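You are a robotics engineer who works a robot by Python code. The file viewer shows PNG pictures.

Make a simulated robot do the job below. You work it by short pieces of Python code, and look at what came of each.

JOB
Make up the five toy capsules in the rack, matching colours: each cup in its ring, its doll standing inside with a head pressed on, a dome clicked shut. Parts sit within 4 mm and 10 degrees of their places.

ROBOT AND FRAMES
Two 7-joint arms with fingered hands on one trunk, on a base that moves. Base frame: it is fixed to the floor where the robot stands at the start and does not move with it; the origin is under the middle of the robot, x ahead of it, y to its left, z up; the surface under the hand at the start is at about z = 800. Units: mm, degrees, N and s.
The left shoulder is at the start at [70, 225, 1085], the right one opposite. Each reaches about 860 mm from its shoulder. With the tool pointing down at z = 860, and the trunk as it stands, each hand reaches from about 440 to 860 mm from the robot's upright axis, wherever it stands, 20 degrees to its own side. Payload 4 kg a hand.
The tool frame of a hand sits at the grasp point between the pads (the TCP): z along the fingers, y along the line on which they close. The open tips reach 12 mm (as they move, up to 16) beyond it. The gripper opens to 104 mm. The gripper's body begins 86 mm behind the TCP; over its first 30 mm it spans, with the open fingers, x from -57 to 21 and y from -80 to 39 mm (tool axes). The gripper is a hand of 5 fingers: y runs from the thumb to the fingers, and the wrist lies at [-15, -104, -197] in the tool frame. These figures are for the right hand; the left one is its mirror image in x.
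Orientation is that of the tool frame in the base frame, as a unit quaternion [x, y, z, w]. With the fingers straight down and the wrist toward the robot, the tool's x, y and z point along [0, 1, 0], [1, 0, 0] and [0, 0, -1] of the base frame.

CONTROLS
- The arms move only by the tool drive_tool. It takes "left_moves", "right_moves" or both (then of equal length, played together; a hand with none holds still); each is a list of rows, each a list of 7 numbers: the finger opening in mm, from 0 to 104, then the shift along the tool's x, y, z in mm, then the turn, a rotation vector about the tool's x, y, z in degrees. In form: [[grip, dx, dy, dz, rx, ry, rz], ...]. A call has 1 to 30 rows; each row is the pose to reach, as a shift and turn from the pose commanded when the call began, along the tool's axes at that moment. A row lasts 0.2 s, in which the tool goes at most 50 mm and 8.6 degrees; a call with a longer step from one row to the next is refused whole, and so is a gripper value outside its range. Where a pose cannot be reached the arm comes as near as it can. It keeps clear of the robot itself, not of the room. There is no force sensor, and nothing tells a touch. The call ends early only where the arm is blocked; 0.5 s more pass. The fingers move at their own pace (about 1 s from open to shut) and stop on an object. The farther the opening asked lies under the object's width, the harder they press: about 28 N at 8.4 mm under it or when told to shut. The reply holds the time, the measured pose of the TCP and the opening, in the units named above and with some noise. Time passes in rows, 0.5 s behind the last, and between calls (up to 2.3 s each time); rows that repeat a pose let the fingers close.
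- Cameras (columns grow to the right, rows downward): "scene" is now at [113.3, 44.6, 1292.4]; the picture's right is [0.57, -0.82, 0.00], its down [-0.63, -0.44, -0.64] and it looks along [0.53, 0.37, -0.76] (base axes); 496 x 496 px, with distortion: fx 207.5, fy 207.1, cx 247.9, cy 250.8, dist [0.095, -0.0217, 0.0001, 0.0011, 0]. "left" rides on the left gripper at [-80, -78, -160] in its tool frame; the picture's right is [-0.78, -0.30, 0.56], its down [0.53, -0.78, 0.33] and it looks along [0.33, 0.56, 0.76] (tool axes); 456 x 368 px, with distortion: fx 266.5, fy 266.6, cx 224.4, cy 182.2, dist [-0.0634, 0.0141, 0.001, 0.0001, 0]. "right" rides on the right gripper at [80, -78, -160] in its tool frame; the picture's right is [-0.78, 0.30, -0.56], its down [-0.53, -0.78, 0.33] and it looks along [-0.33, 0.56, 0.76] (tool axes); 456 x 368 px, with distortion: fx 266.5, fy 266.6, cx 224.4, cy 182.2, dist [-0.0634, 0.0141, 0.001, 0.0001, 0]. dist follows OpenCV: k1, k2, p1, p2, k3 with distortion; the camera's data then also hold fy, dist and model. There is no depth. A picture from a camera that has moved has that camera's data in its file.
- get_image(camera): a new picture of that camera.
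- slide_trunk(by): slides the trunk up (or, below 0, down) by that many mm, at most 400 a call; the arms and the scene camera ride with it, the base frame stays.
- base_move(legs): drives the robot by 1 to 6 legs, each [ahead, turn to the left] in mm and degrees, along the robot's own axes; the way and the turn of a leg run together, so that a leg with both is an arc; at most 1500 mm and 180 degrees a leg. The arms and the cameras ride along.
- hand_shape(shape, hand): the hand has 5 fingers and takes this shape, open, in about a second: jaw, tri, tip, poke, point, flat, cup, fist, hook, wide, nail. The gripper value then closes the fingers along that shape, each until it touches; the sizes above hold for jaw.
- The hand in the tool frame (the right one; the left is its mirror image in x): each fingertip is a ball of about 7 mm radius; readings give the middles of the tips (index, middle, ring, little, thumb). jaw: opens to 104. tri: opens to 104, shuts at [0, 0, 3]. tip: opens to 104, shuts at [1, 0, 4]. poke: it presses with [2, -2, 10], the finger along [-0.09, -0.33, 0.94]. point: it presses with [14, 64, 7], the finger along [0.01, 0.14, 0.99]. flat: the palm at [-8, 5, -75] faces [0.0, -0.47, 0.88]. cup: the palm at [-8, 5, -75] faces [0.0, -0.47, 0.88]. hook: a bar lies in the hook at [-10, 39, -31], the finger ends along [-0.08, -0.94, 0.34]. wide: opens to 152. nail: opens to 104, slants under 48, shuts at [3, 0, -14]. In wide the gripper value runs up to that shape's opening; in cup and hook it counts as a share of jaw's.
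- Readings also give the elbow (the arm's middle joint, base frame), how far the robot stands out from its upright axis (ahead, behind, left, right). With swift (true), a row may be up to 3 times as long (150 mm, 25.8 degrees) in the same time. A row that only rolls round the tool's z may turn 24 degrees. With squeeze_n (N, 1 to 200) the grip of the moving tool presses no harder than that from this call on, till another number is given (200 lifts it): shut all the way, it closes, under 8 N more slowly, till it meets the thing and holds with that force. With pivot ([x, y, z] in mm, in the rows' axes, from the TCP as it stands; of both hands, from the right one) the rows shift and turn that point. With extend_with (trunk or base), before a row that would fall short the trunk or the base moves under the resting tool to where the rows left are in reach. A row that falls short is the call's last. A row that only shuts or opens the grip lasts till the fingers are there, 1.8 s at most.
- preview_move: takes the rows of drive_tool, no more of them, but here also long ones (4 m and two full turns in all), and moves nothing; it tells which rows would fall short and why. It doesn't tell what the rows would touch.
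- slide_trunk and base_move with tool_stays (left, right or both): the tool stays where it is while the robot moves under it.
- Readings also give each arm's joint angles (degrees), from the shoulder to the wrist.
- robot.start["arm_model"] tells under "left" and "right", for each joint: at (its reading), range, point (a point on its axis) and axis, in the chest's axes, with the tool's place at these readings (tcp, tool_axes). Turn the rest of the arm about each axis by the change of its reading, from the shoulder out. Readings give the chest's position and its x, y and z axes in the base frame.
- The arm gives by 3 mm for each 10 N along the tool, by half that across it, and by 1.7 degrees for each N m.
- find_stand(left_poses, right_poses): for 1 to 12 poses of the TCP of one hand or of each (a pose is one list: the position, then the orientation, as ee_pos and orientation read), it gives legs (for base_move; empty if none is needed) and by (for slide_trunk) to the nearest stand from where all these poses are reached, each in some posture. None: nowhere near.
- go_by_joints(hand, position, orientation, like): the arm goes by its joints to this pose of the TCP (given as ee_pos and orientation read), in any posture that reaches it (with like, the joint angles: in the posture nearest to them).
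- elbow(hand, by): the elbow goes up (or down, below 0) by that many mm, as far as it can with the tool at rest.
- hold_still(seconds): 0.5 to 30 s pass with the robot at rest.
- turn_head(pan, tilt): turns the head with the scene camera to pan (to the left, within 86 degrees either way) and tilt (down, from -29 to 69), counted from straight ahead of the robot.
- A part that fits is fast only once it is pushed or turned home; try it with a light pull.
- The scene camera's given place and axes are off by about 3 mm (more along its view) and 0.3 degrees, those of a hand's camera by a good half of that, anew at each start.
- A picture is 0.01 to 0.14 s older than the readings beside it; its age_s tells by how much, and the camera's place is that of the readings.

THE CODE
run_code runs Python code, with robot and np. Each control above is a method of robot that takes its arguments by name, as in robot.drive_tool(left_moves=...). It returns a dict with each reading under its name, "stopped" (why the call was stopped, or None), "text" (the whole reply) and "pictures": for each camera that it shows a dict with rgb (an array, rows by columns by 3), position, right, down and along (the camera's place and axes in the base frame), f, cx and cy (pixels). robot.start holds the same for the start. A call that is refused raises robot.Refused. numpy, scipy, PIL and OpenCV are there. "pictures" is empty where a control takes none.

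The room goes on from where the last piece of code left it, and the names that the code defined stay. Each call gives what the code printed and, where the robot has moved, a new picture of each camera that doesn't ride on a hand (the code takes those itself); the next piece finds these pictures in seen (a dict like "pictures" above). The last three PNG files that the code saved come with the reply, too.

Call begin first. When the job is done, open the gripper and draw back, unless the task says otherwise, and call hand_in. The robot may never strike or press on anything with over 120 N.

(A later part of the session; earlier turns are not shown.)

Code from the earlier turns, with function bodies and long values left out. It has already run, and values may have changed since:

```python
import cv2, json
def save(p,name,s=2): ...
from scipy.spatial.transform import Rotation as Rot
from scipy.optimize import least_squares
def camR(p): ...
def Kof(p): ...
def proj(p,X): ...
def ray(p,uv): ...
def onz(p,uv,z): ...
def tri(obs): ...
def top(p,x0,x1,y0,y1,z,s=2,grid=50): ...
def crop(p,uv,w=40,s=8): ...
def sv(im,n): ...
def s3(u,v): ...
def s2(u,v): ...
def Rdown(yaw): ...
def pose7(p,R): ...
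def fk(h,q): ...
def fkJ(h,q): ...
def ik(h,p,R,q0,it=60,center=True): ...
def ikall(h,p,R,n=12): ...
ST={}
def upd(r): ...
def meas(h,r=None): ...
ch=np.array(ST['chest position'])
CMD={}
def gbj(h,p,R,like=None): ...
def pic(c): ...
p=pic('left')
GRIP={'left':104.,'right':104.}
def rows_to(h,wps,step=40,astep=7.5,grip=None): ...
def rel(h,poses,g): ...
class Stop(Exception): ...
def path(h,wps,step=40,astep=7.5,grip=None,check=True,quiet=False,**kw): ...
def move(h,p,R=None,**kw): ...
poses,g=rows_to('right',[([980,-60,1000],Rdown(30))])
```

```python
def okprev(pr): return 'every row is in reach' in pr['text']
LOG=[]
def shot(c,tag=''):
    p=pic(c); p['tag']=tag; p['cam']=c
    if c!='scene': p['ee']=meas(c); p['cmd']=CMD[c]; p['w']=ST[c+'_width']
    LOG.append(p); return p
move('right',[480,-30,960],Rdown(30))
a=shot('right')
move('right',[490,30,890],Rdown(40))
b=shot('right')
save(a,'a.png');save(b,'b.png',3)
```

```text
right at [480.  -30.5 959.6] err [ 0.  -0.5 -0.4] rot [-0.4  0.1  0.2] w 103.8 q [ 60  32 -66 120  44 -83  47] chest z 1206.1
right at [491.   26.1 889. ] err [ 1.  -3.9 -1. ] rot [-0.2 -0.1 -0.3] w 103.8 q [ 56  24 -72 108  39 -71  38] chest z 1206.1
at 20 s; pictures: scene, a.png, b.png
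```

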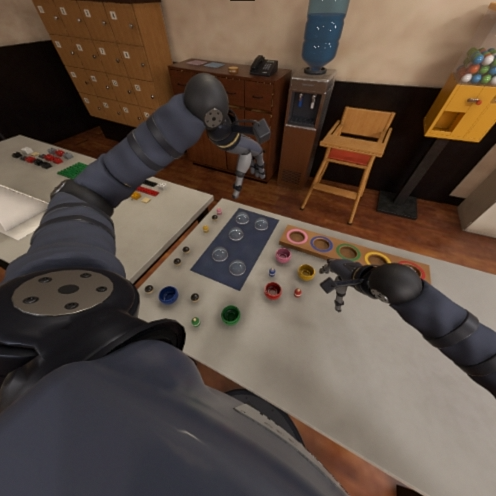

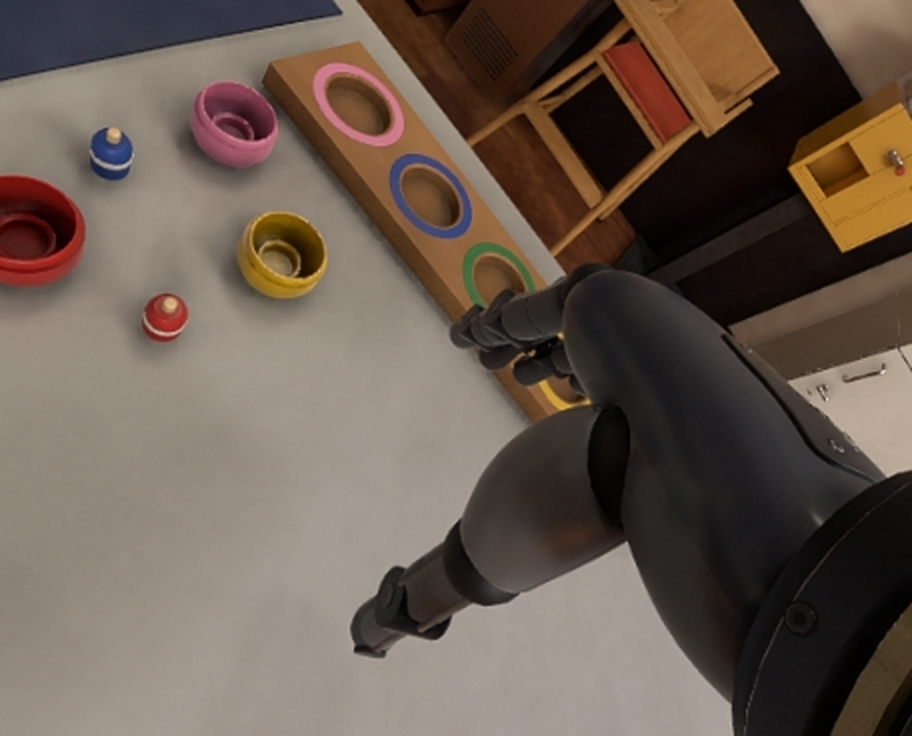

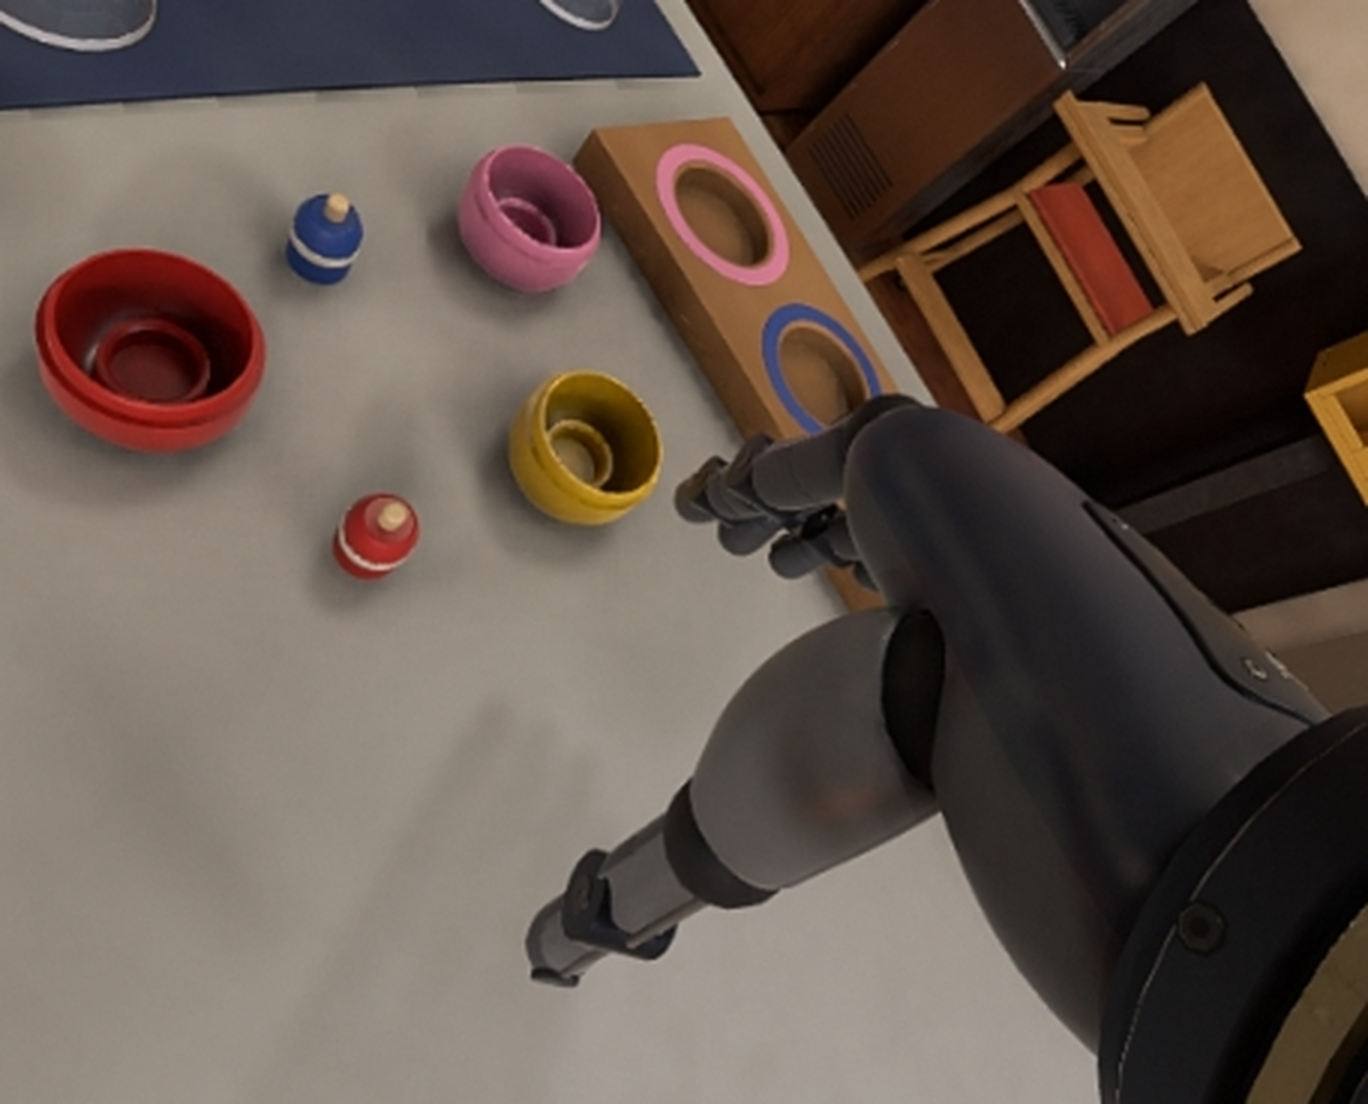

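```python
def campose_ee(h,p):
    return p['position'],camR(p)
for i in range(3):
    r=upd(robot.hold_still(seconds=0.5)); p=pic('right'); print(r['right_ee_pos'],p['position'],r['chest position'])
print(b['position'])
b=shot('right')
def vcam(p,X,half=40,s=8):
    X=np.array(X,float); d=X-p['position']; D=np.linalg.norm(d); d/=D
    r=np.cross(d,[0,0,1.]); r/=np.linalg.norm(r); dn=np.cross(d,r)
    return dict(position=p['position'],right=r,down=dn,along=d,f=D*s,fy=D*s,cx=half*s-.5,cy=half*s-.5,dist=np.zeros(5),n=int(2*half*s))
def view(p,X,half=40,s=8):
    v=vcam(p,X,half,s); n=v['n']
    u,w=np.meshgrid(np.arange(n),np.arange(n))
    Q=v['position']+v['along']*v['f']+(u-v['cx'])[...,None]*v['right']+(w-v['cy'])[...,None]*v['down']
    uv=proj(p,Q).astype(np.float32)
    v['rgb']=np.ascontiguousarray(cv2.remap(p['rgb'],uv[...,0],uv[...,1],cv2.INTER_CUBIC))
    return v
def circ(c,r,n=90):
    t=np.linspace(0,2*np.pi,n,endpoint=False); return np.array(c,float)+r*np.c_[np.cos(t),np.sin(t),0*t]
def dots(v,X,col=(0,255,255)):
    for u in proj(v,np.array(X).reshape(-1,3)):
        cv2.circle(v['rgb'],(int(round(u[0])),int(round(u[1]))),1,col,-1)
sv(np.vstack([np.hstack([view(b,X,40,7)['rgb'] for X in ([427,170,820],[494,211,820],[555,113,820])]),np.hstack([view(b,X,40,7)['rgb'] for X in ([472,104,820],[577,215,820],[687,215,820])])]),'c.png')
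```

```text
[491.1, 26.0, 889.0] [ 380.    38.3 1050.1] [-0.1, -0.4, 1206.1]
[491.0, 26.0, 889.0] [ 380.    38.3 1050.1] [-0.1, -0.4, 1206.1]
[491.1, 26.0, 888.9] [ 380.    38.2 1050.1] [-0.1, -0.4, 1206.1]
[ 380.8   39.4 1049.6]
at 22 s; pictures: scene, c.png
```

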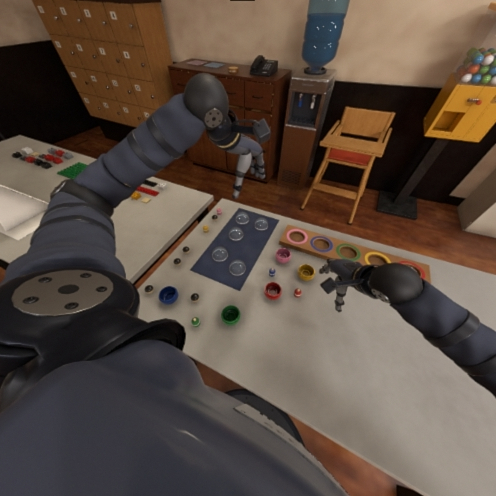

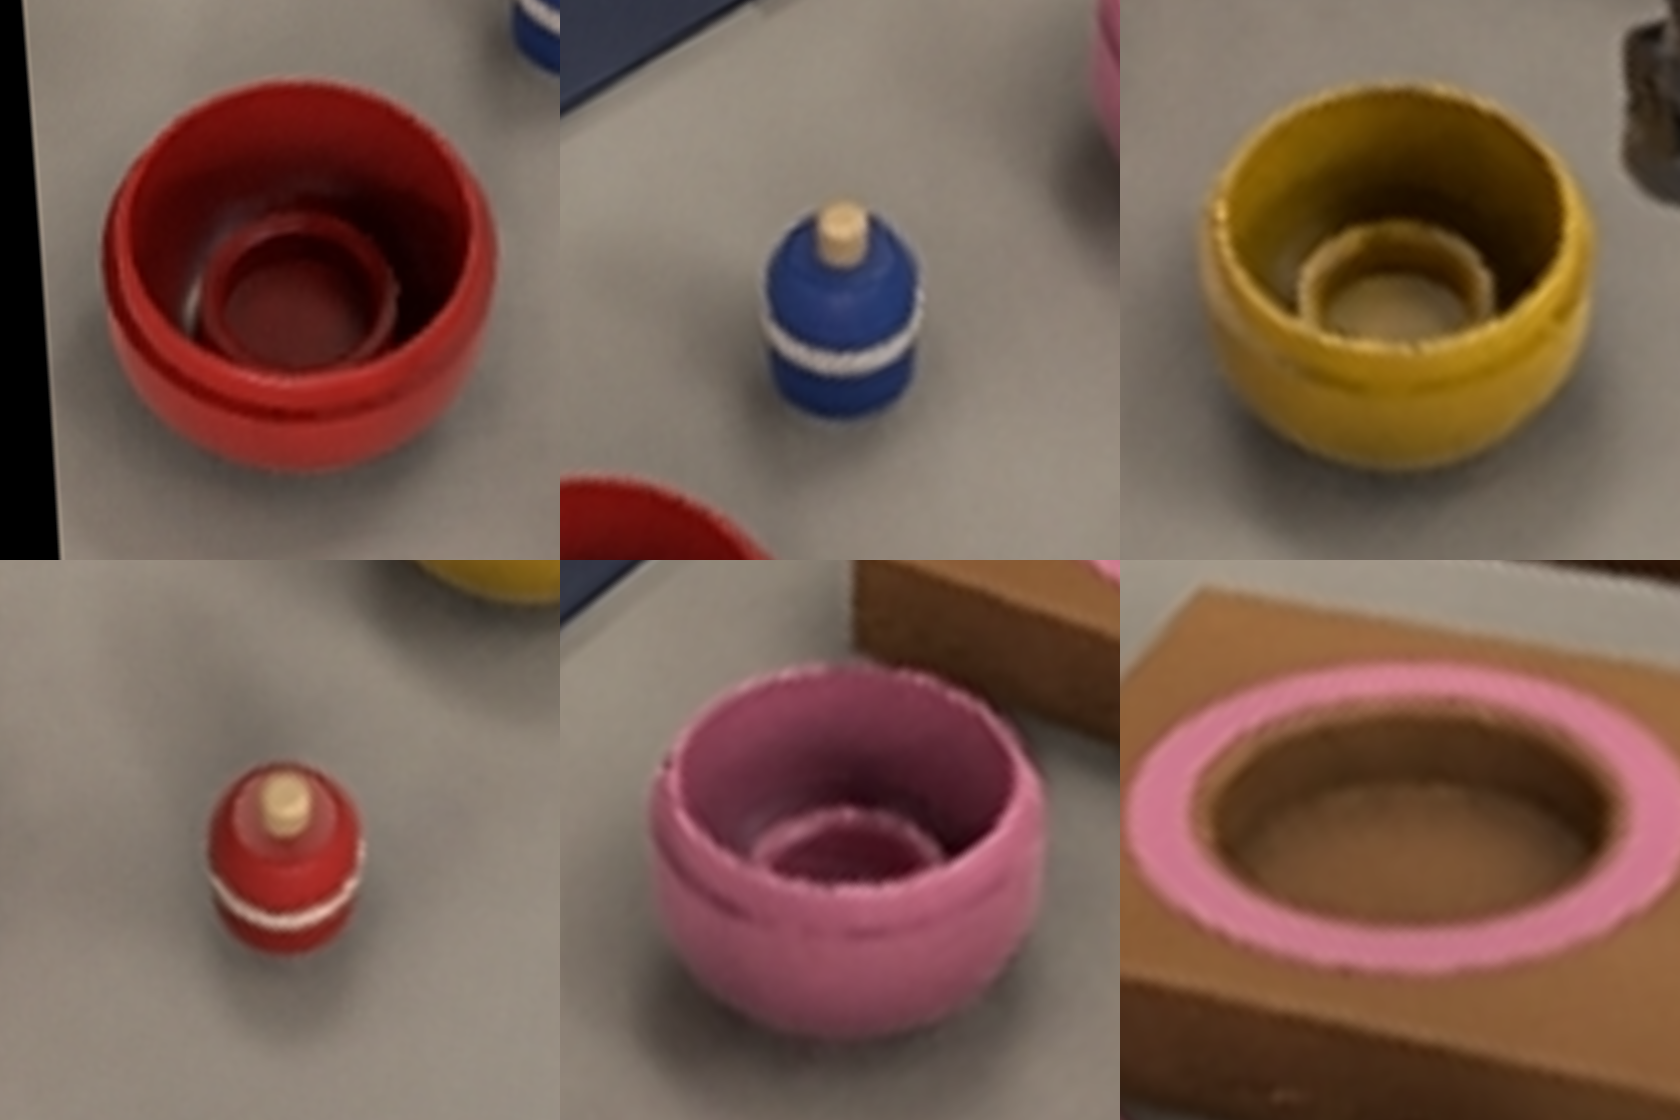

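```python
def Ry(a): return Rot.from_euler('y',a,degrees=True).as_matrix()
def Rx(a): return Rot.from_euler('x',a,degrees=True).as_matrix()
def settle(t=0.5): return upd(robot.hold_still(seconds=t))
move('right',[520,-60,950],Rdown(40))
r=upd(robot.hand_shape(shape='fist',hand='right')); print(r['right_fingertips'],r['right_width'])
Rs=Rdown(80)@Ry(-55)
move('right',[590,-20,950],Rs); settle()
a=shot('right'); print(a['position'],a['along']*100)
save(a,'a.png',2)
```

```text
right at [524.  -58.8 949.3] err [ 4.   1.2 -0.7] rot [-0.2 -0.1  0.2] w 103.8 q [ 62  37 -66 111  54 -70  27] chest z 1205.6
[[5.0, -4.4, -55.7], [-10.0, -7.2, -55.3], [-25.1, -9.8, -60.0], [-37.7, -9.7, -60.8], [20.1, 19.7, -19.4]] 0.0
right at [592.  -19.4 951. ] err [2.  0.6 1. ] rot [ 0.1 -0.2  0.1] w 0.0 q [ 64  34 -83 111  14 -50  -4] chest z 1206.4
[404.1 -66.8 977.5] [ 90.   40.6 -16. ]
at 27 s; pictures: scene, a.png
```

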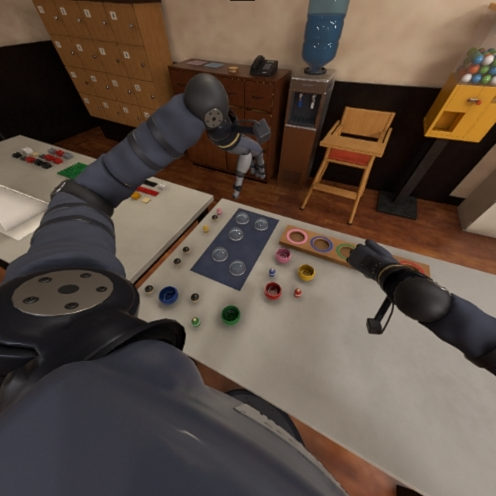

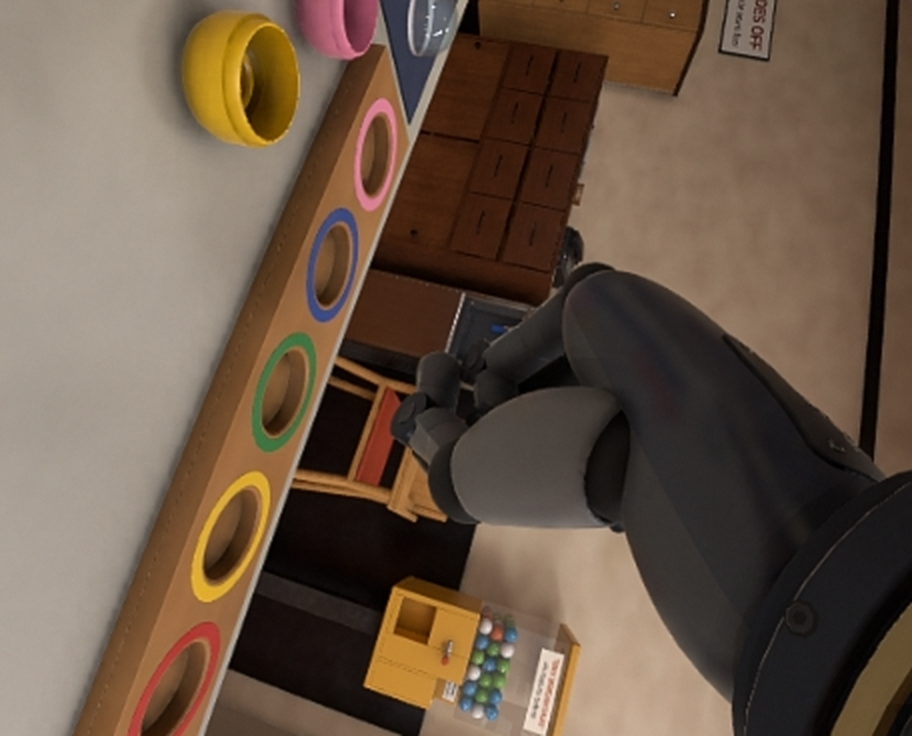

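```python
CAMT={'right':np.array([80,-78,-160.]),'left':np.array([-80,-78,-160.])}
Rs=Rdown(108)@Ry(-62)
c=np.array([425,0,890.])
p=c-Rs@CAMT['right']; print(p)
move('right',p+[0,0,50],Rs); move('right',p,Rs,step=20); settle()
a=shot('right'); print(a['position'],a['along']*100)
save(a,'a.png',2)
sv(np.vstack([np.hstack([view(a,X,35,8)['rgb'] for X in ([494,211,820],[555,113,820])]),np.hstack([view(a,X,35,8)['rgb'] for X in ([472,104,820],[577,215,820])])]),'c.png')
```

```text
[571.  129.4 885.5]
right at [571.6 128.2 937.8] err [ 0.6 -1.2  2.3] rot [-0.1 -0.1  0.2] w 0.0 q [ 69  20 -93  96  19 -24 -17] chest z 1205.3
right at [571.6 127.7 885.8] err [ 0.6 -1.7  0.3] rot [-0.1 -0.1  0.2] w 0.0 q [ 62  19 -92  91  12 -20 -18] chest z 1205.3
[425.9   0.3 890.9] [61.4 78.7 -6.5]
at 30 s; pictures: scene, a.png, c.png
```

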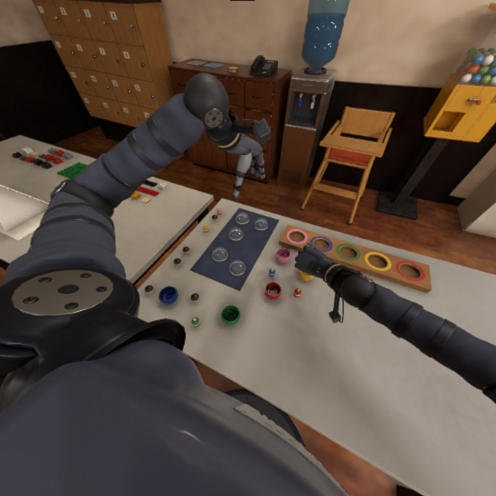

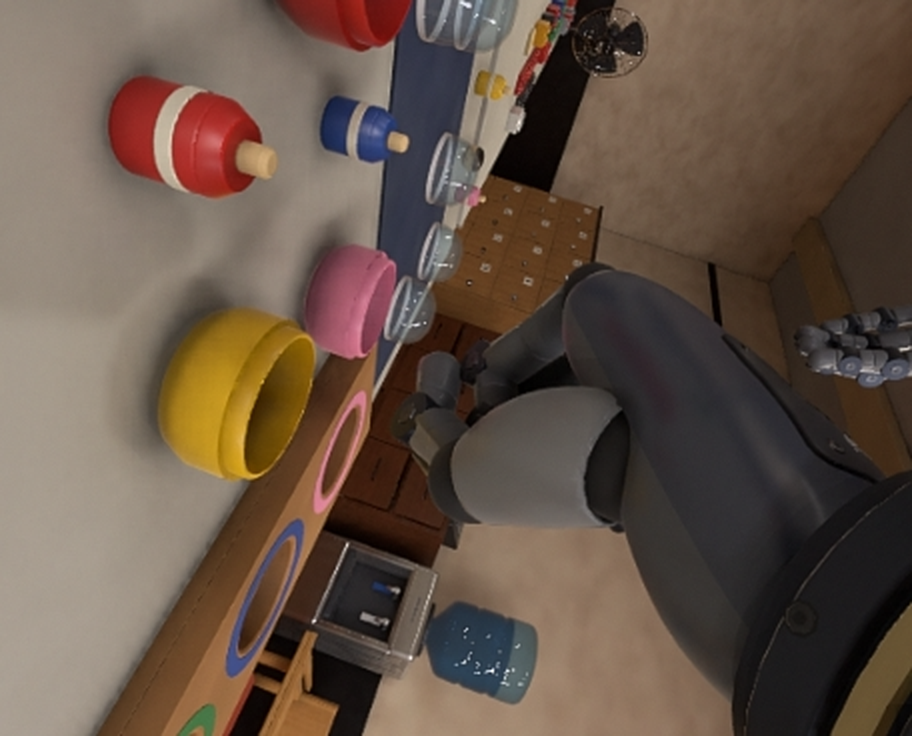

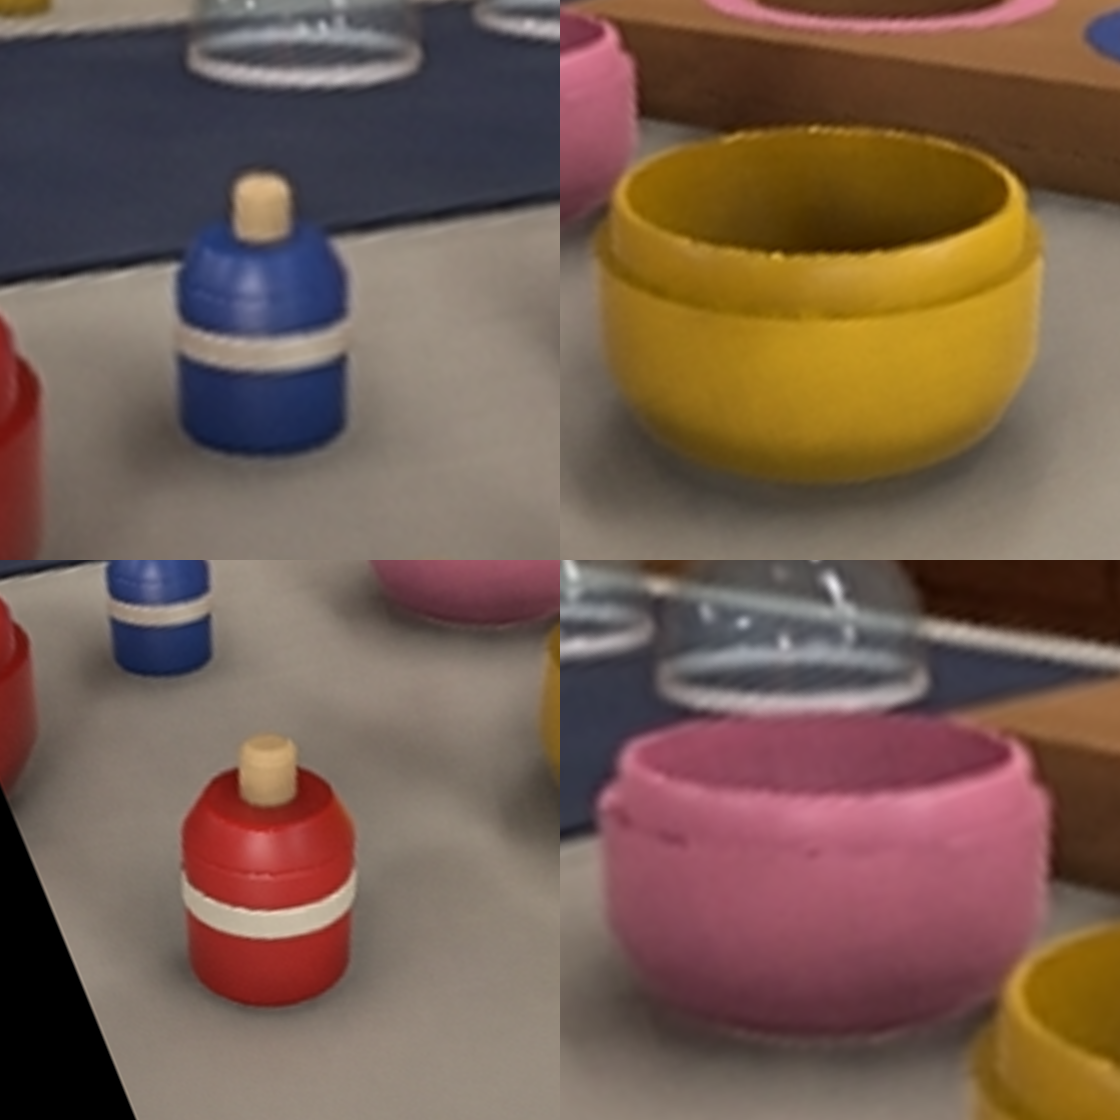

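```python
SIDE=a
move('right',CMD['right'][0]+[0,0,70],None)
ims=[]
for p,R in (([640,60,930],Rdown(80)@Ry(-45)),([640,20,930],Rdown(50)@Ry(-15)),([640,-60,920],Rdown(20)),([630,-150,920],Rdown(-15)),([620,-200,960],Rdown(10)@Rx(-20)),([600,-260,1000],Rdown(30)@Ry(-20))):
    move('right',p,R); settle(); ims.append(shot('right','cal')['rgb'])
move('right',[520,-330,1050],Rdown(10))
sv(np.vstack([np.hstack(ims[:3]),np.hstack(ims[3:])]),'a.png')
ims=[]
for p,R in (([560,250,1000],Rdown(0)),([640,250,930],Rdown(0)),([660,190,920],Rdown(-35)),([620,140,940],Rdown(-50)@Ry(20)),([600,200,930],Rdown(-20)@Rx(-20)),([560,330,950],Rdown(-40)@Ry(30))):
    try:
        move('left',p,R); settle(); ims.append(shot('left','cal')['rgb'])
    except Stop as e: print(e); ims.append(0*ims[0])
sv(np.vstack([np.hstack(ims[:3]),np.hstack(ims[3:])]),'b.png')
```

```text
right at [573.6 129.7 954.8] err [ 2.6  0.3 -0.7] rot [-0.2 -0.1  0.2] w 0.0 q [ 72  20 -93  97  21 -25 -17] chest z 1205.6
right at [639.3  58.8 931.5] err [-0.7 -1.2  1.5] rot [ 0.1  0.  -0.1] w 0.0 q [ 72  18 -88  88  32 -44  -5] chest z 1204.4
right at [639.1  21.  930.5] err [-0.9  1.   0.5] rot [ 0.   0.1 -0.2] w 0.0 q [ 72  16 -77  80  50 -60  11] chest z 1204.4
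right at [639.7 -58.9 921. ] err [-0.3  1.1  1. ] rot [-0.  -0.3 -0. ] w 0.0 q [ 67  26 -71  85  46 -66  38] chest z 1205.4
right at [ 630.5 -150.   920.6] err [0.5 0.  0.6] rot [ 0.3  0.  -0.4] w 0.0 q [ 64  31 -68  92  33 -84  70] chest z 1205.6
right at [ 619.  -201.3  959.9] err [-1.  -1.3 -0.1] rot [ 0.2 -0.1  0.2] w 0.0 q [ 59  54 -68 110  27 -53  57] chest z 1204.4
right at [ 599.6 -260.5 1001.8] err [-0.4 -0.5  1.8] rot [-0.2 -0.1 -0. ] w 0.0 q [ 77  56 -75 107  54 -66  17] chest z 1201.9
right at [ 520.9 -331.9 1049.9] err [ 0.9 -1.9 -0.1] rot [ 0.2  0.1 -0. ] w 0.0 q [ 77  75 -66 115  73 -69  31] chest z 1201.9
left at [559.7 250.2 998.7] err [-0.3  0.2 -1.3] rot [ 0.2  0.2 -0.2] w 103.9 q [ 53  51 -44 113  47 -86  45] chest z 1205.7
left at [640.7 253.2 929.4] err [ 0.7  3.2 -0.6] rot [ 0.   0.3 -0.2] w 103.9 q [ 53  42 -48  92  41 -74  36] chest z 1205.6
left at [661.2 190.3 920.5] err [1.2 0.3 0.5] rot [-0.2 -0.1 -0.2] w 103.9 q [ 57  35 -50  78  63 -64  -6] chest z 1205.6
left at [620.4 139.5 939.9] err [ 0.4 -0.5 -0.1] rot [ 0.  -0.2 -0.1] w 103.9 q [ 57  37 -58  98  47 -66  -4] chest z 1207.1
left at [600.6 201.  931.2] err [0.6 1.  1.2] rot [-0.3  0.   0. ] w 103.9 q [ 35  49 -42 109  34 -49  30] chest z 1206.0
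left at [559.6 329.4 950.3] err [-0.4 -0.6  0.3] rot [ 0.2 -0.2 -0.3] w 103.9 q [ 43  66 -48 115  44 -58  -2] chest z 1205.9
at 55 s; pictures: scene, a.png, b.png
```

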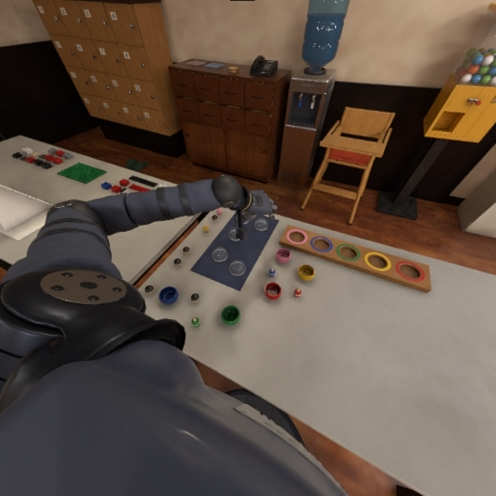

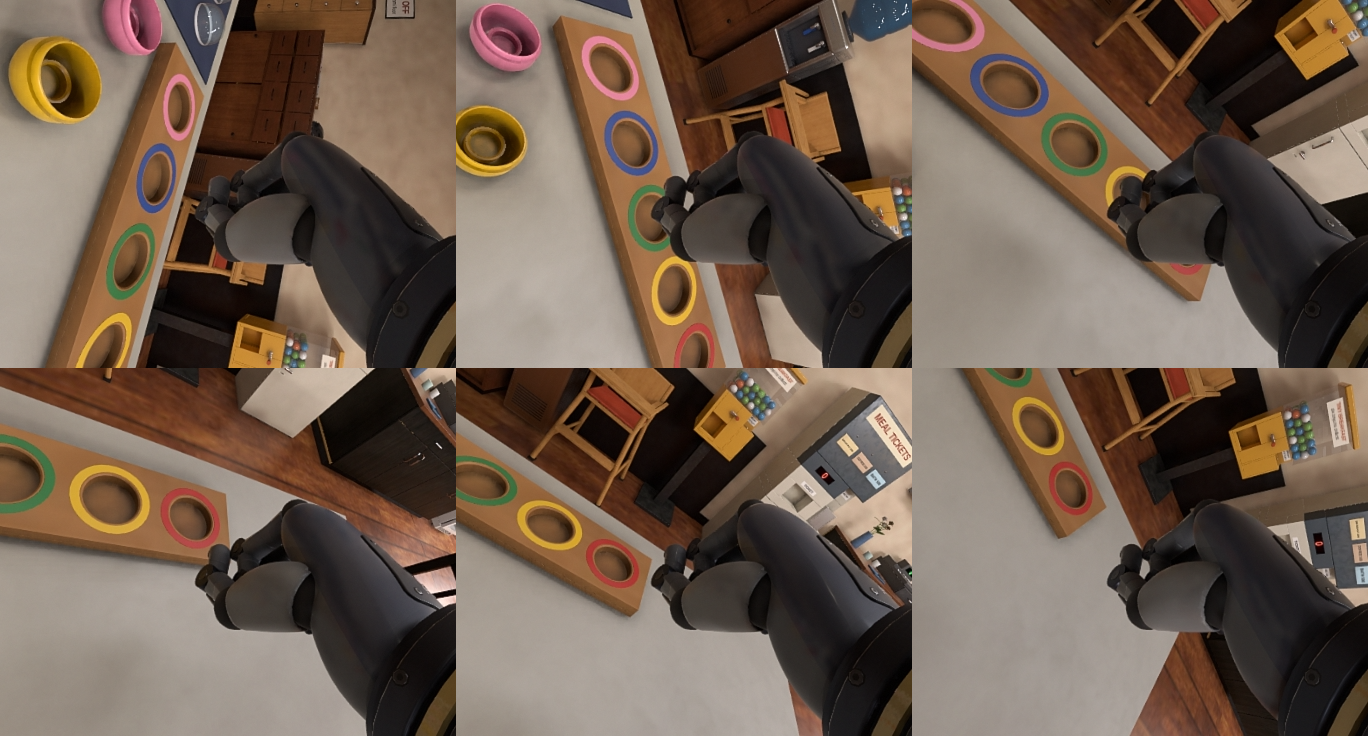

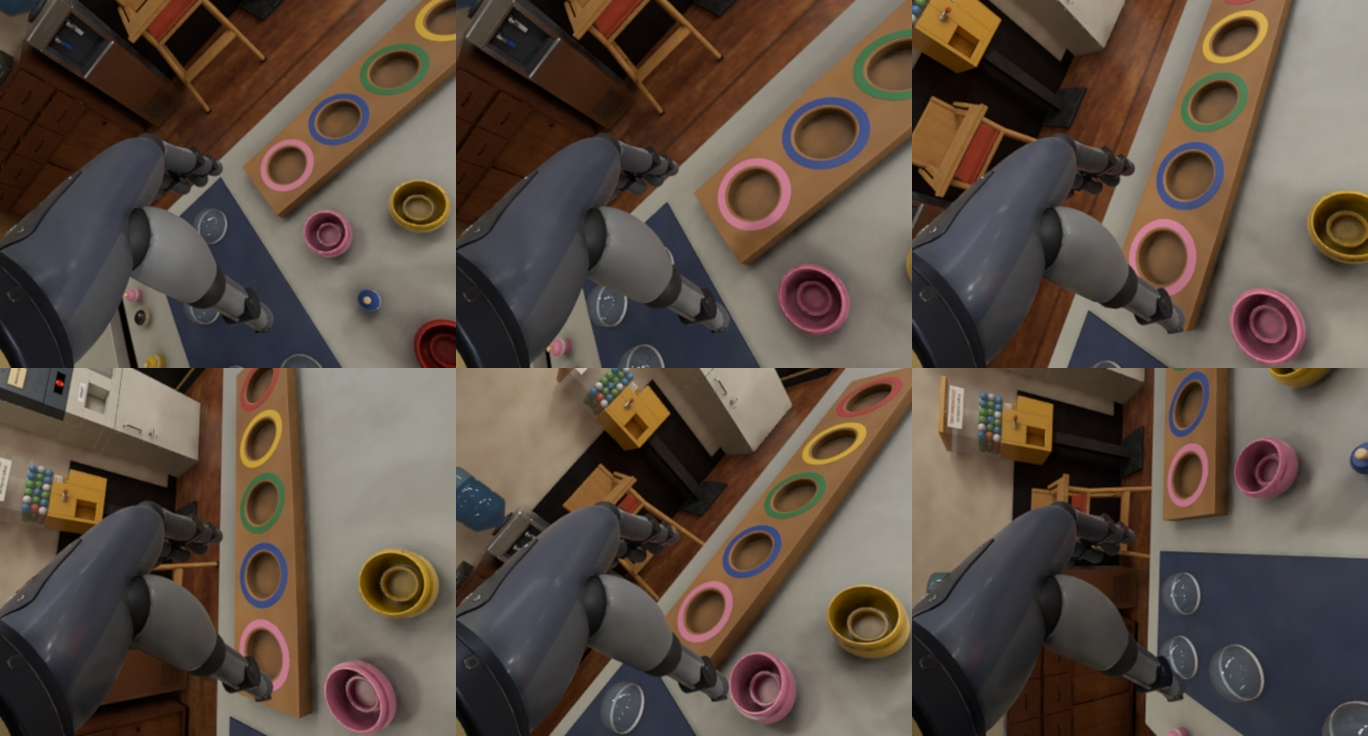

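```python
from scipy.ndimage import map_coordinates
def samp(p,uv):
    im=p.setdefault('_f',p['rgb'].astype(np.float32))
    return np.stack([map_coordinates(im[...,k],[uv[...,1],uv[...,0]],order=1,mode='constant',cval=np.nan) for k in range(3)],-1)
COL=['pink','blue','green','yellow','red']
RING={c:np.array([687.2+15.0*i,215.5-92.7*i,825.]) for i,c in enumerate(COL)}
def iscol(c,rgb):
    r,g,b=[rgb[...,k] for k in range(3)]
    if c=='pink': return (r>130)&(r>1.35*g)&(b>1.05*g)
    if c=='blue': return (b>1.4*r)&(b>70)
    if c=='green': return (g>1.3*r)&(g>1.3*b)
    if c=='yellow': return (r>140)&(g>0.68*r)&(b<0.42*r)
    if c=='red': return (r>2.3*g)&(r>110)&(b>0.7*g)
def iswood(rgb):
    r,g,b=[rgb[...,k] for k in range(3)]
    return (r>85)&(g>0.55*r)&(g<0.76*r)&(b>0.25*r)&(b<0.56*r)
def ring_edges(p,c,C,ro=40.5):
    t=np.linspace(0,2*np.pi,120,endpoint=False); e=np.c_[np.cos(t),np.sin(t),0*t]
    rs=np.linspace(ro-4.5,ro+4.5,37)
    uv=proj(p,C+rs[None,:,None]*e[:,None,:]); v=samp(p,uv); out=[]
    for i in range(len(t)):
        if np.isnan(v[i]).any() or np.linalg.norm(uv[i,0]-uv[i,-1])<5: continue
        a=v[i,:5].mean(0); b=v[i,-5:].mean(0)
        if not(iscol(c,a) and iswood(b)): continue
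        s=(v[i]-b)@(a-b)/((a-b)@(a-b))
        k=np.where((s[:-1]>=.5)&(s[1:]<.5))[0]
        if len(k)!=1: continue
        k=k[0]; f=(s[k]-.5)/(s[k]-s[k+1]); out.append(uv[i,k]*(1-f)+uv[i,k+1]*f)
    return np.array(out)
CAL={'left':np.zeros(6),'right':np.zeros(6),'scene':np.zeros(6)}
def corr(p,cal=None):
    cal=CAL[p['cam']] if cal is None else cal
    raw=p.get('raw',p); R=camR(raw); q=dict(p); q['raw']=raw
    q['position']=raw['position']+R.T@cal[:3]
    R2=(R.T@Rot.from_rotvec(np.radians(cal[3:])).as_matrix()).T
    q['right'],q['down'],q['along']=R2
    return q
cal=[p for p in LOG if p['tag']=='cal']
# free per-picture ring centres first
for p in cal:
    s=p['cam']+' '
    for c in COL:
        C=RING[c].copy()
        for it in range(4):
            E=ring_edges(p,c,C)
            if len(E)<50: C=None;break
            X=onz(p,E,825.)[:,:2]
            f=least_squares(lambda x:np.linalg.norm(X-x[:2],axis=1)-x[2],[C[0],C[1],40.5],loss='soft_l1',f_scale=.3); C[:2]=f.x[:2]
        s+=' | %s %s n%d'%(c[0],f.x,len(E)) if C is not None else ''
    print(s)
```

```text
right  | p [686.9 212.9  40. ] n78 | b [702.6 121.2  40.1] n93 | g [718.5  29.7  40.1] n98 | y [735.  -62.4  40. ] n59
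right  | p [689.5 214.3  40.4] n102 | b [705.3 122.   40.4] n105 | y [737.5 -63.1  40.4] n85
right  | p [690.5 213.1  40.2] n60
right  | y [739.3 -66.7  40.4] n120
right  | y [740.1 -65.4  40.5] n99
right  | y [737.7 -65.8  40.4] n98
left 
left  | p [691.8 215.9  40.8] n120
left 
left  | p [690.  214.1  40.7] n77 | y [739.4 -65.1  40.7] n77
left  | p [690.  216.   40.6] n98 | y [738.8 -62.9  40.7] n79
left  | p [689.6 215.2  40.8] n92
at 55 s; pictures: none, as the robot has not moved
```

```python
RING={c:np.array([690+16.1*i,214.5-93*i,825.]) for i,c in enumerate(COL)}
def ring_obs(pics):
    O=[]
    for p in pics:
        q=corr(p)
        for c in COL:
            C=RING[c].copy(); ok=True
            for it in range(4):
                E=ring_edges(q,c,C)
                if len(E)<25: ok=False;break
                X=onz(q,E,C[2])[:,:2]
                f=least_squares(lambda x:np.linalg.norm(X-x[:2],axis=1)-40.5,C[:2],loss='soft_l1',f_scale=.3); C[:2]=f.x[:2]
            if ok: O.append((p,c,E,C))
    return O
def bundle(O):
    def res(x):
        cl={'left':x[:6],'right':x[6:12]}; z=x[12]; r={'left':x[13],'right':x[14]}; cs=x[15:].reshape(5,2); o=[]
        for p,c,E,_ in O:
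            X=onz(corr(p,cl[p['cam']]),E,z)[:,:2]
            o.append((np.linalg.norm(X-cs[COL.index(c)],axis=1)-r[p['cam']])*0.3)
        o.append(x[:12]/np.array([2,2,2,.2,.2,.2]*2)*0.3)
        return np.concatenate(o)
    x0=np.r_[CAL['left'],CAL['right'],825,40.5,40.5,np.array([RING[c][:2] for c in COL]).ravel()]
    f=least_squares(res,x0,loss='soft_l1',f_scale=.15); return f
for it in range(2):
    O=ring_obs(cal); f=bundle(O); x=f.x
    CAL['left']=x[:6].copy(); CAL['right']=x[6:12].copy()
    for i,c in enumerate(COL): RING[c]=np.r_[x[15+2*i:17+2*i],x[12]]
np.set_printoptions(precision=2)
print(CAL,x[12:15],RING,np.std(f.fun)/.3)
for p,c,E,C in ring_obs(cal): print(p['cam'],[i for i,q in enumerate(cal) if q is p],c,len(E),C-RING[c])
print('camera in the tool frame')
for p in LOG:
    q=corr(p); pe,Re=p['ee']; pc,Rc=p['cmd']
    print(p['cam'],Re.T@(q['position']-pe),Rot.from_matrix(Re.T@camR(q).T).as_rotvec(degrees=True),'| cmd',Rc.T@(q['position']-pc),Rot.from_matrix(Rc.T@camR(q).T).as_rotvec(degrees=True))
```

```text
{'left': array([ 0.74,  0.1 ,  0.79, -0.1 ,  0.15,  0.13]), 'right': array([-0.96, -0.22, -1.03, -0.24,  0.09, -0.02]), 'scene': array([0., 0., 0., 0., 0., 0.])} [821.12  40.93  40.96] {'pink': array([691.85, 215.86, 821.12]), 'blue': array([707.85, 122.23, 821.12]), 'green': array([724.11,  28.55, 821.12]), 'yellow': array([740.47, -65.61, 821.12]), 'red': array([ 756.51, -159.24,  821.12])} 0.610783071920719
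right [0] pink 76 [-0.08 -0.08  0.  ]
right [0] blue 90 [-0.35 -0.18  0.  ]
right [0] green 90 [-0.74 -0.02  0.  ]
right [0] yellow 59 [0.26 0.49 0.  ]
right [1] pink 102 [-0.44 -0.22  0.  ]
right [1] blue 103 [-0.52 -0.11  0.  ]
right [1] green 80 [-0.83 -0.09  0.  ]
right [1] yellow 86 [-0.67 -0.68  0.  ]
right [1] red 48 [-0.08  0.    0.  ]
right [2] pink 60 [-0.2  -0.47  0.  ]
right [2] blue 120 [-0.3   0.03  0.  ]
right [2] green 120 [-0.32  0.18  0.  ]
right [2] yellow 48 [-0.19  0.77  0.  ]
right [3] green 62 [ 0.43 -1.53  0.  ]
right [3] yellow 120 [-0.04 -0.91  0.  ]
right [3] red 108 [-0.31 -0.77  0.  ]
right [4] green 67 [1.91 0.29 0.  ]
right [4] yellow 98 [1.18 0.68 0.  ]
right [4] red 89 [0.83 0.9  0.  ]
right [5] green 42 [-0.42 -0.91  0.  ]
right [5] yellow 96 [-0.72 -0.05  0.  ]
right [5] red 87 [-0.89  0.39  0.  ]
left [6] pink 98 [ 0.07 -0.16  0.  ]
left [6] blue 106 [ 0.2  -0.08  0.  ]
left [6] green 99 [-0.07 -0.08  0.  ]
left [6] yellow 49 [0.32 0.18 0.  ]
left [7] pink 120 [ 0.27 -0.16  0.  ]
left [7] blue 120 [ 0.5  -0.48  0.  ]
left [7] green 67 [ 0.95 -0.27  0.  ]
left [8] pink 85 [-0.46  1.    0.  ]
left [8] blue 120 [-0.46  1.59  0.  ]
left [8] green 99 [-0.89  1.9   0.  ]
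left [8] yellow 101 [-1.05  1.96  0.  ]
left [9] pink 77 [-0.3  -0.86  0.  ]
left [9] blue 98 [-0.25 -0.31  0.  ]
left [9] green 87 [-0.25 -0.05  0.  ]
left [9] yellow 77 [-0.2  0.   0. ]
left [9] red 30 [0.04 0.85 0.  ]
left [10] pink 98 [-0.25  0.09  0.  ]
left [10] blue 95 [-0.37  0.28  0.  ]
left [10] green 85 [-0.62  0.6   0.  ]
left [10] yellow 78 [-0.57  0.54  0.  ]
left [11] pink 92 [-0.86 -0.26  0.  ]
left [11] blue 68 [-0.9   0.02  0.  ]
camera in the tool frame
right [  80.15  -76.85 -161.88] [-38.88  38.17 143.64] | cmd [  80.27  -76.63 -161.42] [-39.04  37.79 143.4 ]
right [  81.39  -77.15 -161.06] [-38.96  38.25 143.58] | cmd [  78.6   -78.29 -159.92] [-39.28  38.07 143.8 ]
right [  81.67  -78.12 -161.58] [-39.07  38.43 143.63] | cmd [  78.2   -79.69 -160.41] [-39.15  38.19 143.37]
right [  81.12  -80.34 -160.2 ] [-39.04  38.19 143.79] | cmd [  79.03  -79.06 -159.4 ] [-39.02  38.26 143.78]
right [  80.32  -78.12 -159.88] [-38.66  38.19 143.71] | cmd [  79.96  -78.69 -159.91] [-38.69  38.4  143.5 ]
right [  80.67  -78.56 -159.26] [-38.95  38.32 143.72] | cmd [  79.97  -79.45 -160.68] [-39.02  38.25 143.61]
right [  79.42  -79.25 -161.31] [-38.81  38.33 143.78] | cmd [  81.18  -78.63 -162.34] [-38.99  38.15 143.66]
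right [  79.82  -77.66 -162.16] [-38.73  38.01 143.74] | cmd [  81.28  -77.43 -162.42] [-39.03  38.1  143.67]
right [  80.58  -78.07 -162.07] [-38.74  38.01 143.65] | cmd [  80.94  -77.13 -162.93] [-38.67  37.99 143.99]
right [  79.96  -76.64 -161.28] [-38.75  38.2  143.73] | cmd [  78.3   -78.11 -161.74] [-38.7   38.25 143.9 ]
right [  80.43  -78.37 -159.76] [-38.76  38.29 143.62] | cmd [  80.14  -78.69 -160.9 ] [-39.05  38.28 143.63]
left [ -80.02  -76.63 -160.38] [ -38.36  -38.36 -143.54] | cmd [ -79.86  -77.16 -158.46] [ -38.47  -38.33 -143.31]
left [ -79.48  -75.97 -158.84] [ -38.52  -38.32 -143.66] | cmd [ -76.26  -75.66 -158.56] [ -38.34  -38.15 -143.47]
left [ -79.56  -78.6  -158.44] [ -38.55  -38.27 -143.49] | cmd [ -77.27  -78.63 -158.56] [ -38.42  -38.23 -143.58]
left [ -80.09  -77.17 -158.09] [ -38.4   -38.25 -143.64] | cmd [ -80.45  -77.17 -157.65] [ -38.69  -38.46 -143.6 ]
left [ -80.38  -77.82 -157.69] [ -38.5   -38.34 -143.59] | cmd [ -79.43  -76.84 -158.4 ] [ -38.43  -38.27 -143.63]
left [ -80.21  -77.4  -158.36] [ -38.73  -38.24 -143.43] | cmd [ -80.41  -76.81 -158.97] [ -38.61  -38.31 -143.42]
at 55 s; pictures: none, as the robot has not moved
```

```python
np.set_printoptions(precision=1)
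def grip(h,g,n=1,**kw):
    r=upd(robot.drive_tool(**{h+'_moves':[[float(g),0,0,0,0,0,0]]*n},**kw)); GRIP[h]=g
    return r
def shape(h,s):
    r=upd(robot.hand_shape(shape=s,hand=h)); GRIP[h]=min(104.,max(0,r[h+'_width'])); return r
move('left',[520,300,960],Rdown(0))
ims=[]
for s in ('tri','tip','nail'):
    r=shape('left',s); print(s,r['left_width'],r['left_fingertips'])
    for g in (70,55,35,21):
        r=grip('left',g); print('  ',g,r['left_width'],r['left_fingertips'])
        if g in (55,21): ims.append(pic('left')['rgb'])
sv(np.vstack([np.hstack(ims[0::2]),np.hstack(ims[1::2])]),'a.png')
```

```text
left at [521.7 299.6 960.1] err [ 1.7 -0.4  0.1] rot [ 0.  -0.2 -0.2] w 103.9 q [ 42  64 -42 119  49 -75  45] chest z 1203.3
tri 101.9 [[-7.7, 58.5, 4.0], [9.1, 58.9, 5.0], [25.3, -7.6, -52.0], [36.4, -8.7, -54.8], [-0.5, -59.4, 2.8]]
   70 68.9 [[-9.0, 41.6, 4.5], [9.0, 42.2, 4.3], [25.1, -6.6, -55.4], [36.4, -8.3, -61.7], [-0.2, -42.1, 3.2]]
   55 54.2 [[-8.6, 34.0, 2.9], [9.3, 34.9, 4.9], [25.1, -6.6, -55.4], [35.5, -7.8, -61.9], [-0.1, -35.1, 3.1]]
   35 34.0 [[-9.4, 23.8, 4.2], [9.0, 24.3, 3.4], [25.1, -6.6, -55.4], [36.1, -7.4, -62.2], [-0.1, -25.5, 2.3]]
   21 17.6 [[-9.2, 16.3, 2.0], [9.0, 15.2, 2.9], [25.0, -6.2, -55.4], [36.4, -8.0, -63.5], [0.0, -14.5, 1.8]]
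tip 92.7 [[-1.3, 58.0, 1.9], [8.6, -3.1, -44.6], [24.9, -7.3, -54.9], [37.2, -8.4, -61.8], [-0.4, -59.5, 2.2]]
   70 69.1 [[1.0, 41.7, 3.5], [9.4, -4.2, -46.9], [24.9, -7.3, -54.9], [35.8, -8.7, -61.6], [-0.2, -42.5, 2.7]]
   55 54.0 [[-1.0, 34.7, 4.3], [9.4, -4.2, -46.9], [24.9, -7.3, -54.9], [36.4, -7.8, -61.1], [-0.1, -35.1, 2.7]]
   35 35.2 [[0.4, 23.9, 4.9], [9.4, -4.2, -46.9], [25.3, -6.4, -56.6], [36.5, -8.7, -62.4], [0.0, -25.3, 2.7]]
   21 20.6 [[-0.6, 12.8, 3.3], [9.3, -4.5, -47.9], [25.3, -6.4, -56.6], [36.1, -7.6, -61.8], [0.0, -15.3, 2.2]]
nail 92.6 [[0.3, 57.7, 2.4], [9.5, -3.7, -47.1], [24.9, -7.3, -54.9], [36.1, -7.6, -61.8], [0.2, -57.3, 2.3]]
   70 70.5 [[-0.3, 41.8, 1.8], [9.5, -3.7, -47.1], [24.9, -7.3, -54.9], [35.9, -7.6, -60.6], [0.2, -42.9, 1.7]]
   55 55.2 [[0.0, 34.0, -8.8], [9.5, -3.7, -47.1], [24.9, -7.3, -54.9], [36.4, -8.4, -61.9], [0.2, -35.1, -10.3]]
   35 34.5 [[-1.9, 23.6, -14.2], [9.5, -3.7, -47.1], [25.1, -7.2, -56.3], [36.4, -8.4, -61.9], [-2.6, -24.3, -15.9]]
   21 20.6 [[-2.2, 16.8, -14.8], [9.5, -3.7, -47.1], [24.5, -6.6, -56.0], [36.1, -8.1, -62.8], [-2.4, -17.8, -14.8]]
at 75 s; pictures: scene, a.png
```

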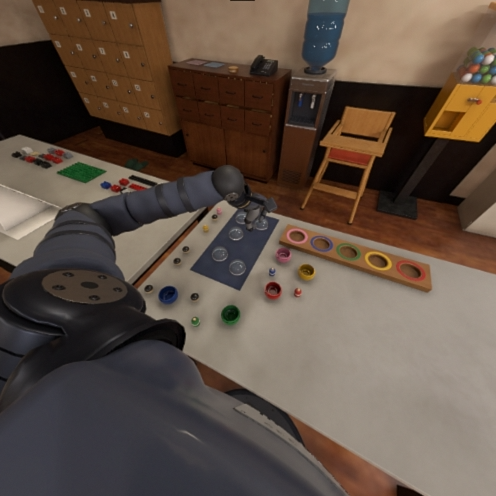

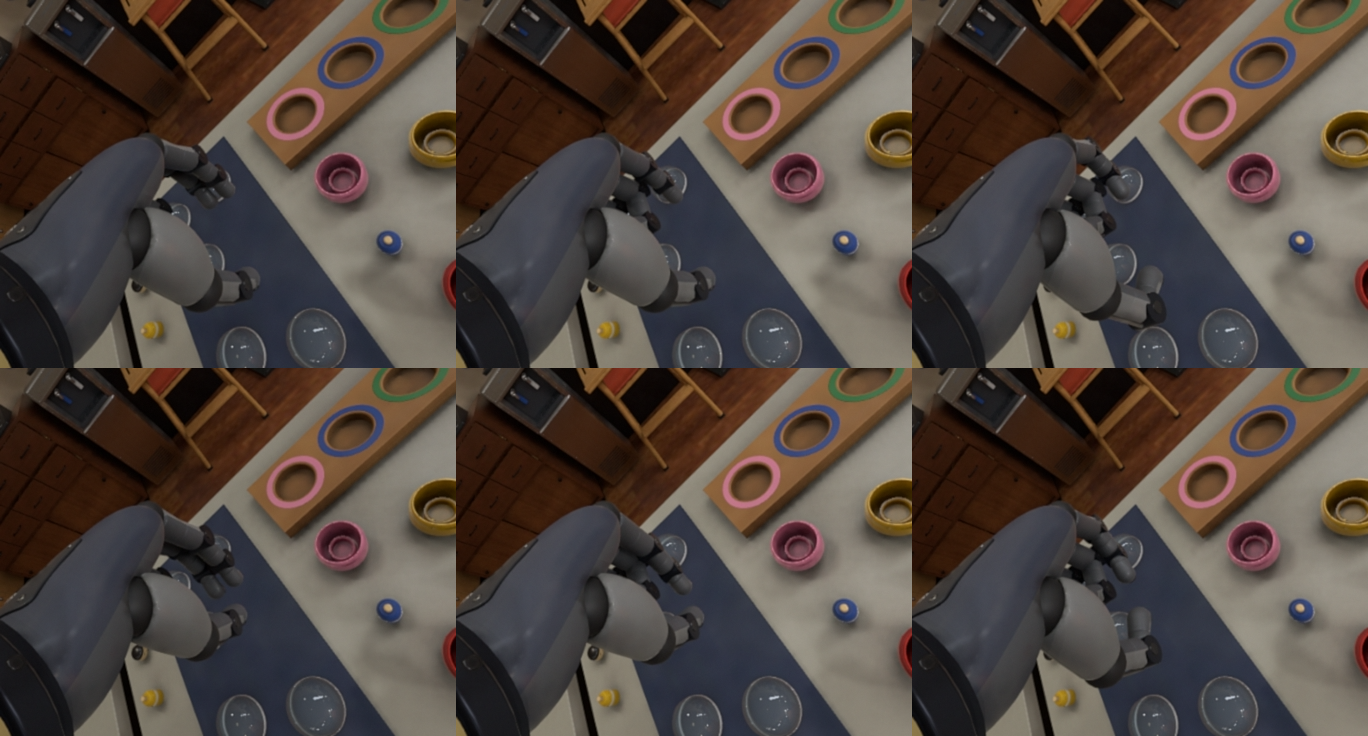

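```python
def nudge(q,d):
    # d: shift (base axes) and small turn (deg) about a point near the wrist
    q=dict(q); Rd=Rot.from_rotvec(np.radians(d[3:])).as_matrix()
    q['position']=q['position']+d[:3]
    q['right'],q['down'],q['along']=camR(q)@Rd.T
    return q
SIG=np.array([.7,.7,.7,.13,.13,.13])
pics=[p for p in LOG[2:]]
O=ring_obs(pics)
idx={id(p):i for i,p in enumerate(pics)}
def res(x):
    cl={'left':x[:6],'right':x[6:12]}; z=x[12]; r=x[13]; c0=x[14:16]; dv=x[16:18]; nu=x[18:].reshape(-1,6); o=[]
    Q=[nudge(corr(p,cl[p['cam']]),nu[i]) for i,p in enumerate(pics)]
    for p,c,E,_ in O:
        X=onz(Q[idx[id(p)]],E[::2],z)[:,:2]
        o.append((np.linalg.norm(X-c0-dv*COL.index(c),axis=1)-r)/0.4)
    o.append(x[:12]/np.array([1.5,1.5,1.5,.15,.15,.15]*2)); o.append((nu/SIG).ravel())
    return np.concatenate(o)
x0=np.r_[CAL['left'],CAL['right'],821,41,691.8,215.9,16.2,-93.7,np.zeros(6*len(pics))]
f=least_squares(res,x0,loss='soft_l1',f_scale=2); x=f.x
np.set_printoptions(precision=2)
print(x[:6],x[6:12],x[12:18],np.linalg.norm(x[16:18]),np.std(f.fun)*.4); print(x[18:].reshape(-1,6))
print('sd',np.sqrt(np.diag(np.linalg.inv(f.jac.T@f.jac)))[:18])
CAL['left']=x[:6].copy(); CAL['right']=x[6:12].copy(); RO=x[13]
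for i,c in enumerate(COL): RING[c]=np.r_[x[14:16]+i*x[16:18],x[12]]
PQ=[nudge(corr(p),x[18+6*i:24+6*i]) for i,p in enumerate(pics)]
np.set_printoptions(precision=1)
def env(v,C,prof,col=(0,255,255)):
    # outline of a solid of revolution
    m=np.zeros((v['n']*4,v['n']*4),np.uint8)
    for (r0,z0),(r1,z1) in zip(prof[:-1],prof[1:]):
        uv=proj(v,np.vstack([circ(np.r_[C[:2],C[2]+z0],r0),circ(np.r_[C[:2],C[2]+z1],r1)]))
        cv2.fillConvexPoly(m,cv2.convexHull(((uv+.5)*4).astype(np.int32)),255)
    cs,_=cv2.findContours(m,cv2.RETR_EXTERNAL,cv2.CHAIN_APPROX_NONE)
    for c in cs:
        for u in c[::24,0]: cv2.circle(v['rgb'],(int(u[0]/4),int(u[1]/4)),1,col,-1)
def ruler(v,C,zs=range(0,45,5),rs=(-25,-20,-15,-10,-5,0,5,10,15,20,25)):
    for z in zs:
        for r in rs: dots(v,np.array(C)+v['right']*r+[0,0,z],(0,255,0) if z%10==0 else (255,255,255))
side=PQ[2]; up=PQ[0]
print(side['position'],up['position'])
a1=view(side,[472,104,820],25,14); a2=view(up,[472,104,820],25,14); a3=view(side,[555,113,820],35,10); a4=view(up,[555,113,820],35,10)
sv(np.vstack([np.hstack([a1['rgb'],a2['rgb']]),np.hstack([a3['rgb'],a4['rgb']])]),'c.png')
```

```text
[ 0.83 -0.46  0.57 -0.19  0.19  0.11] [-0.3   0.76 -1.14 -0.09 -0.08  0.  ] [821.35  40.85 691.09 215.68  16.13 -93.61] 94.98511944334741 0.18914867308357966
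[[ 0.01 -0.02 -0.08 -0.05  0.05  0.03]
 [-0.08  0.6   0.26 -0.    0.14  0.12]
 [-0.27 -1.47  0.48  0.04  0.05 -0.04]
 [ 0.27  0.   -0.18  0.09  0.03  0.04]
 [ 0.63 -0.02 -0.48  0.04  0.01  0.01]
 [ 0.01 -0.09 -0.63  0.   -0.07 -0.05]
 [ 0.3   0.82 -0.31 -0.03  0.1   0.05]
 [-0.71  0.09  0.18 -0.13  0.11 -0.05]
 [ 0.1   0.07  0.62 -0.03  0.02 -0.03]
 [-0.23 -0.19 -0.28  0.04  0.05  0.04]
 [-0.04  0.67 -0.76 -0.    0.09 -0.07]
 [ 0.15 -1.5   0.11 -0.01  0.01  0.02]
 [-0.25  0.43  0.42  0.04  0.03 -0.08]
 [-0.17 -0.41  0.48  0.02  0.06  0.05]
 [ 0.25  0.32  0.11 -0.07  0.01  0.01]]
sd [0.62 0.61 0.78 0.08 0.07 0.07 0.6  0.45 0.71 0.07 0.06 0.06 0.73 0.08 0.67 0.7  0.13 0.19]
[425.6  -2.6 891.4] [ 378.9   37.5 1050.5]
at 75 s; pictures: c.png
```

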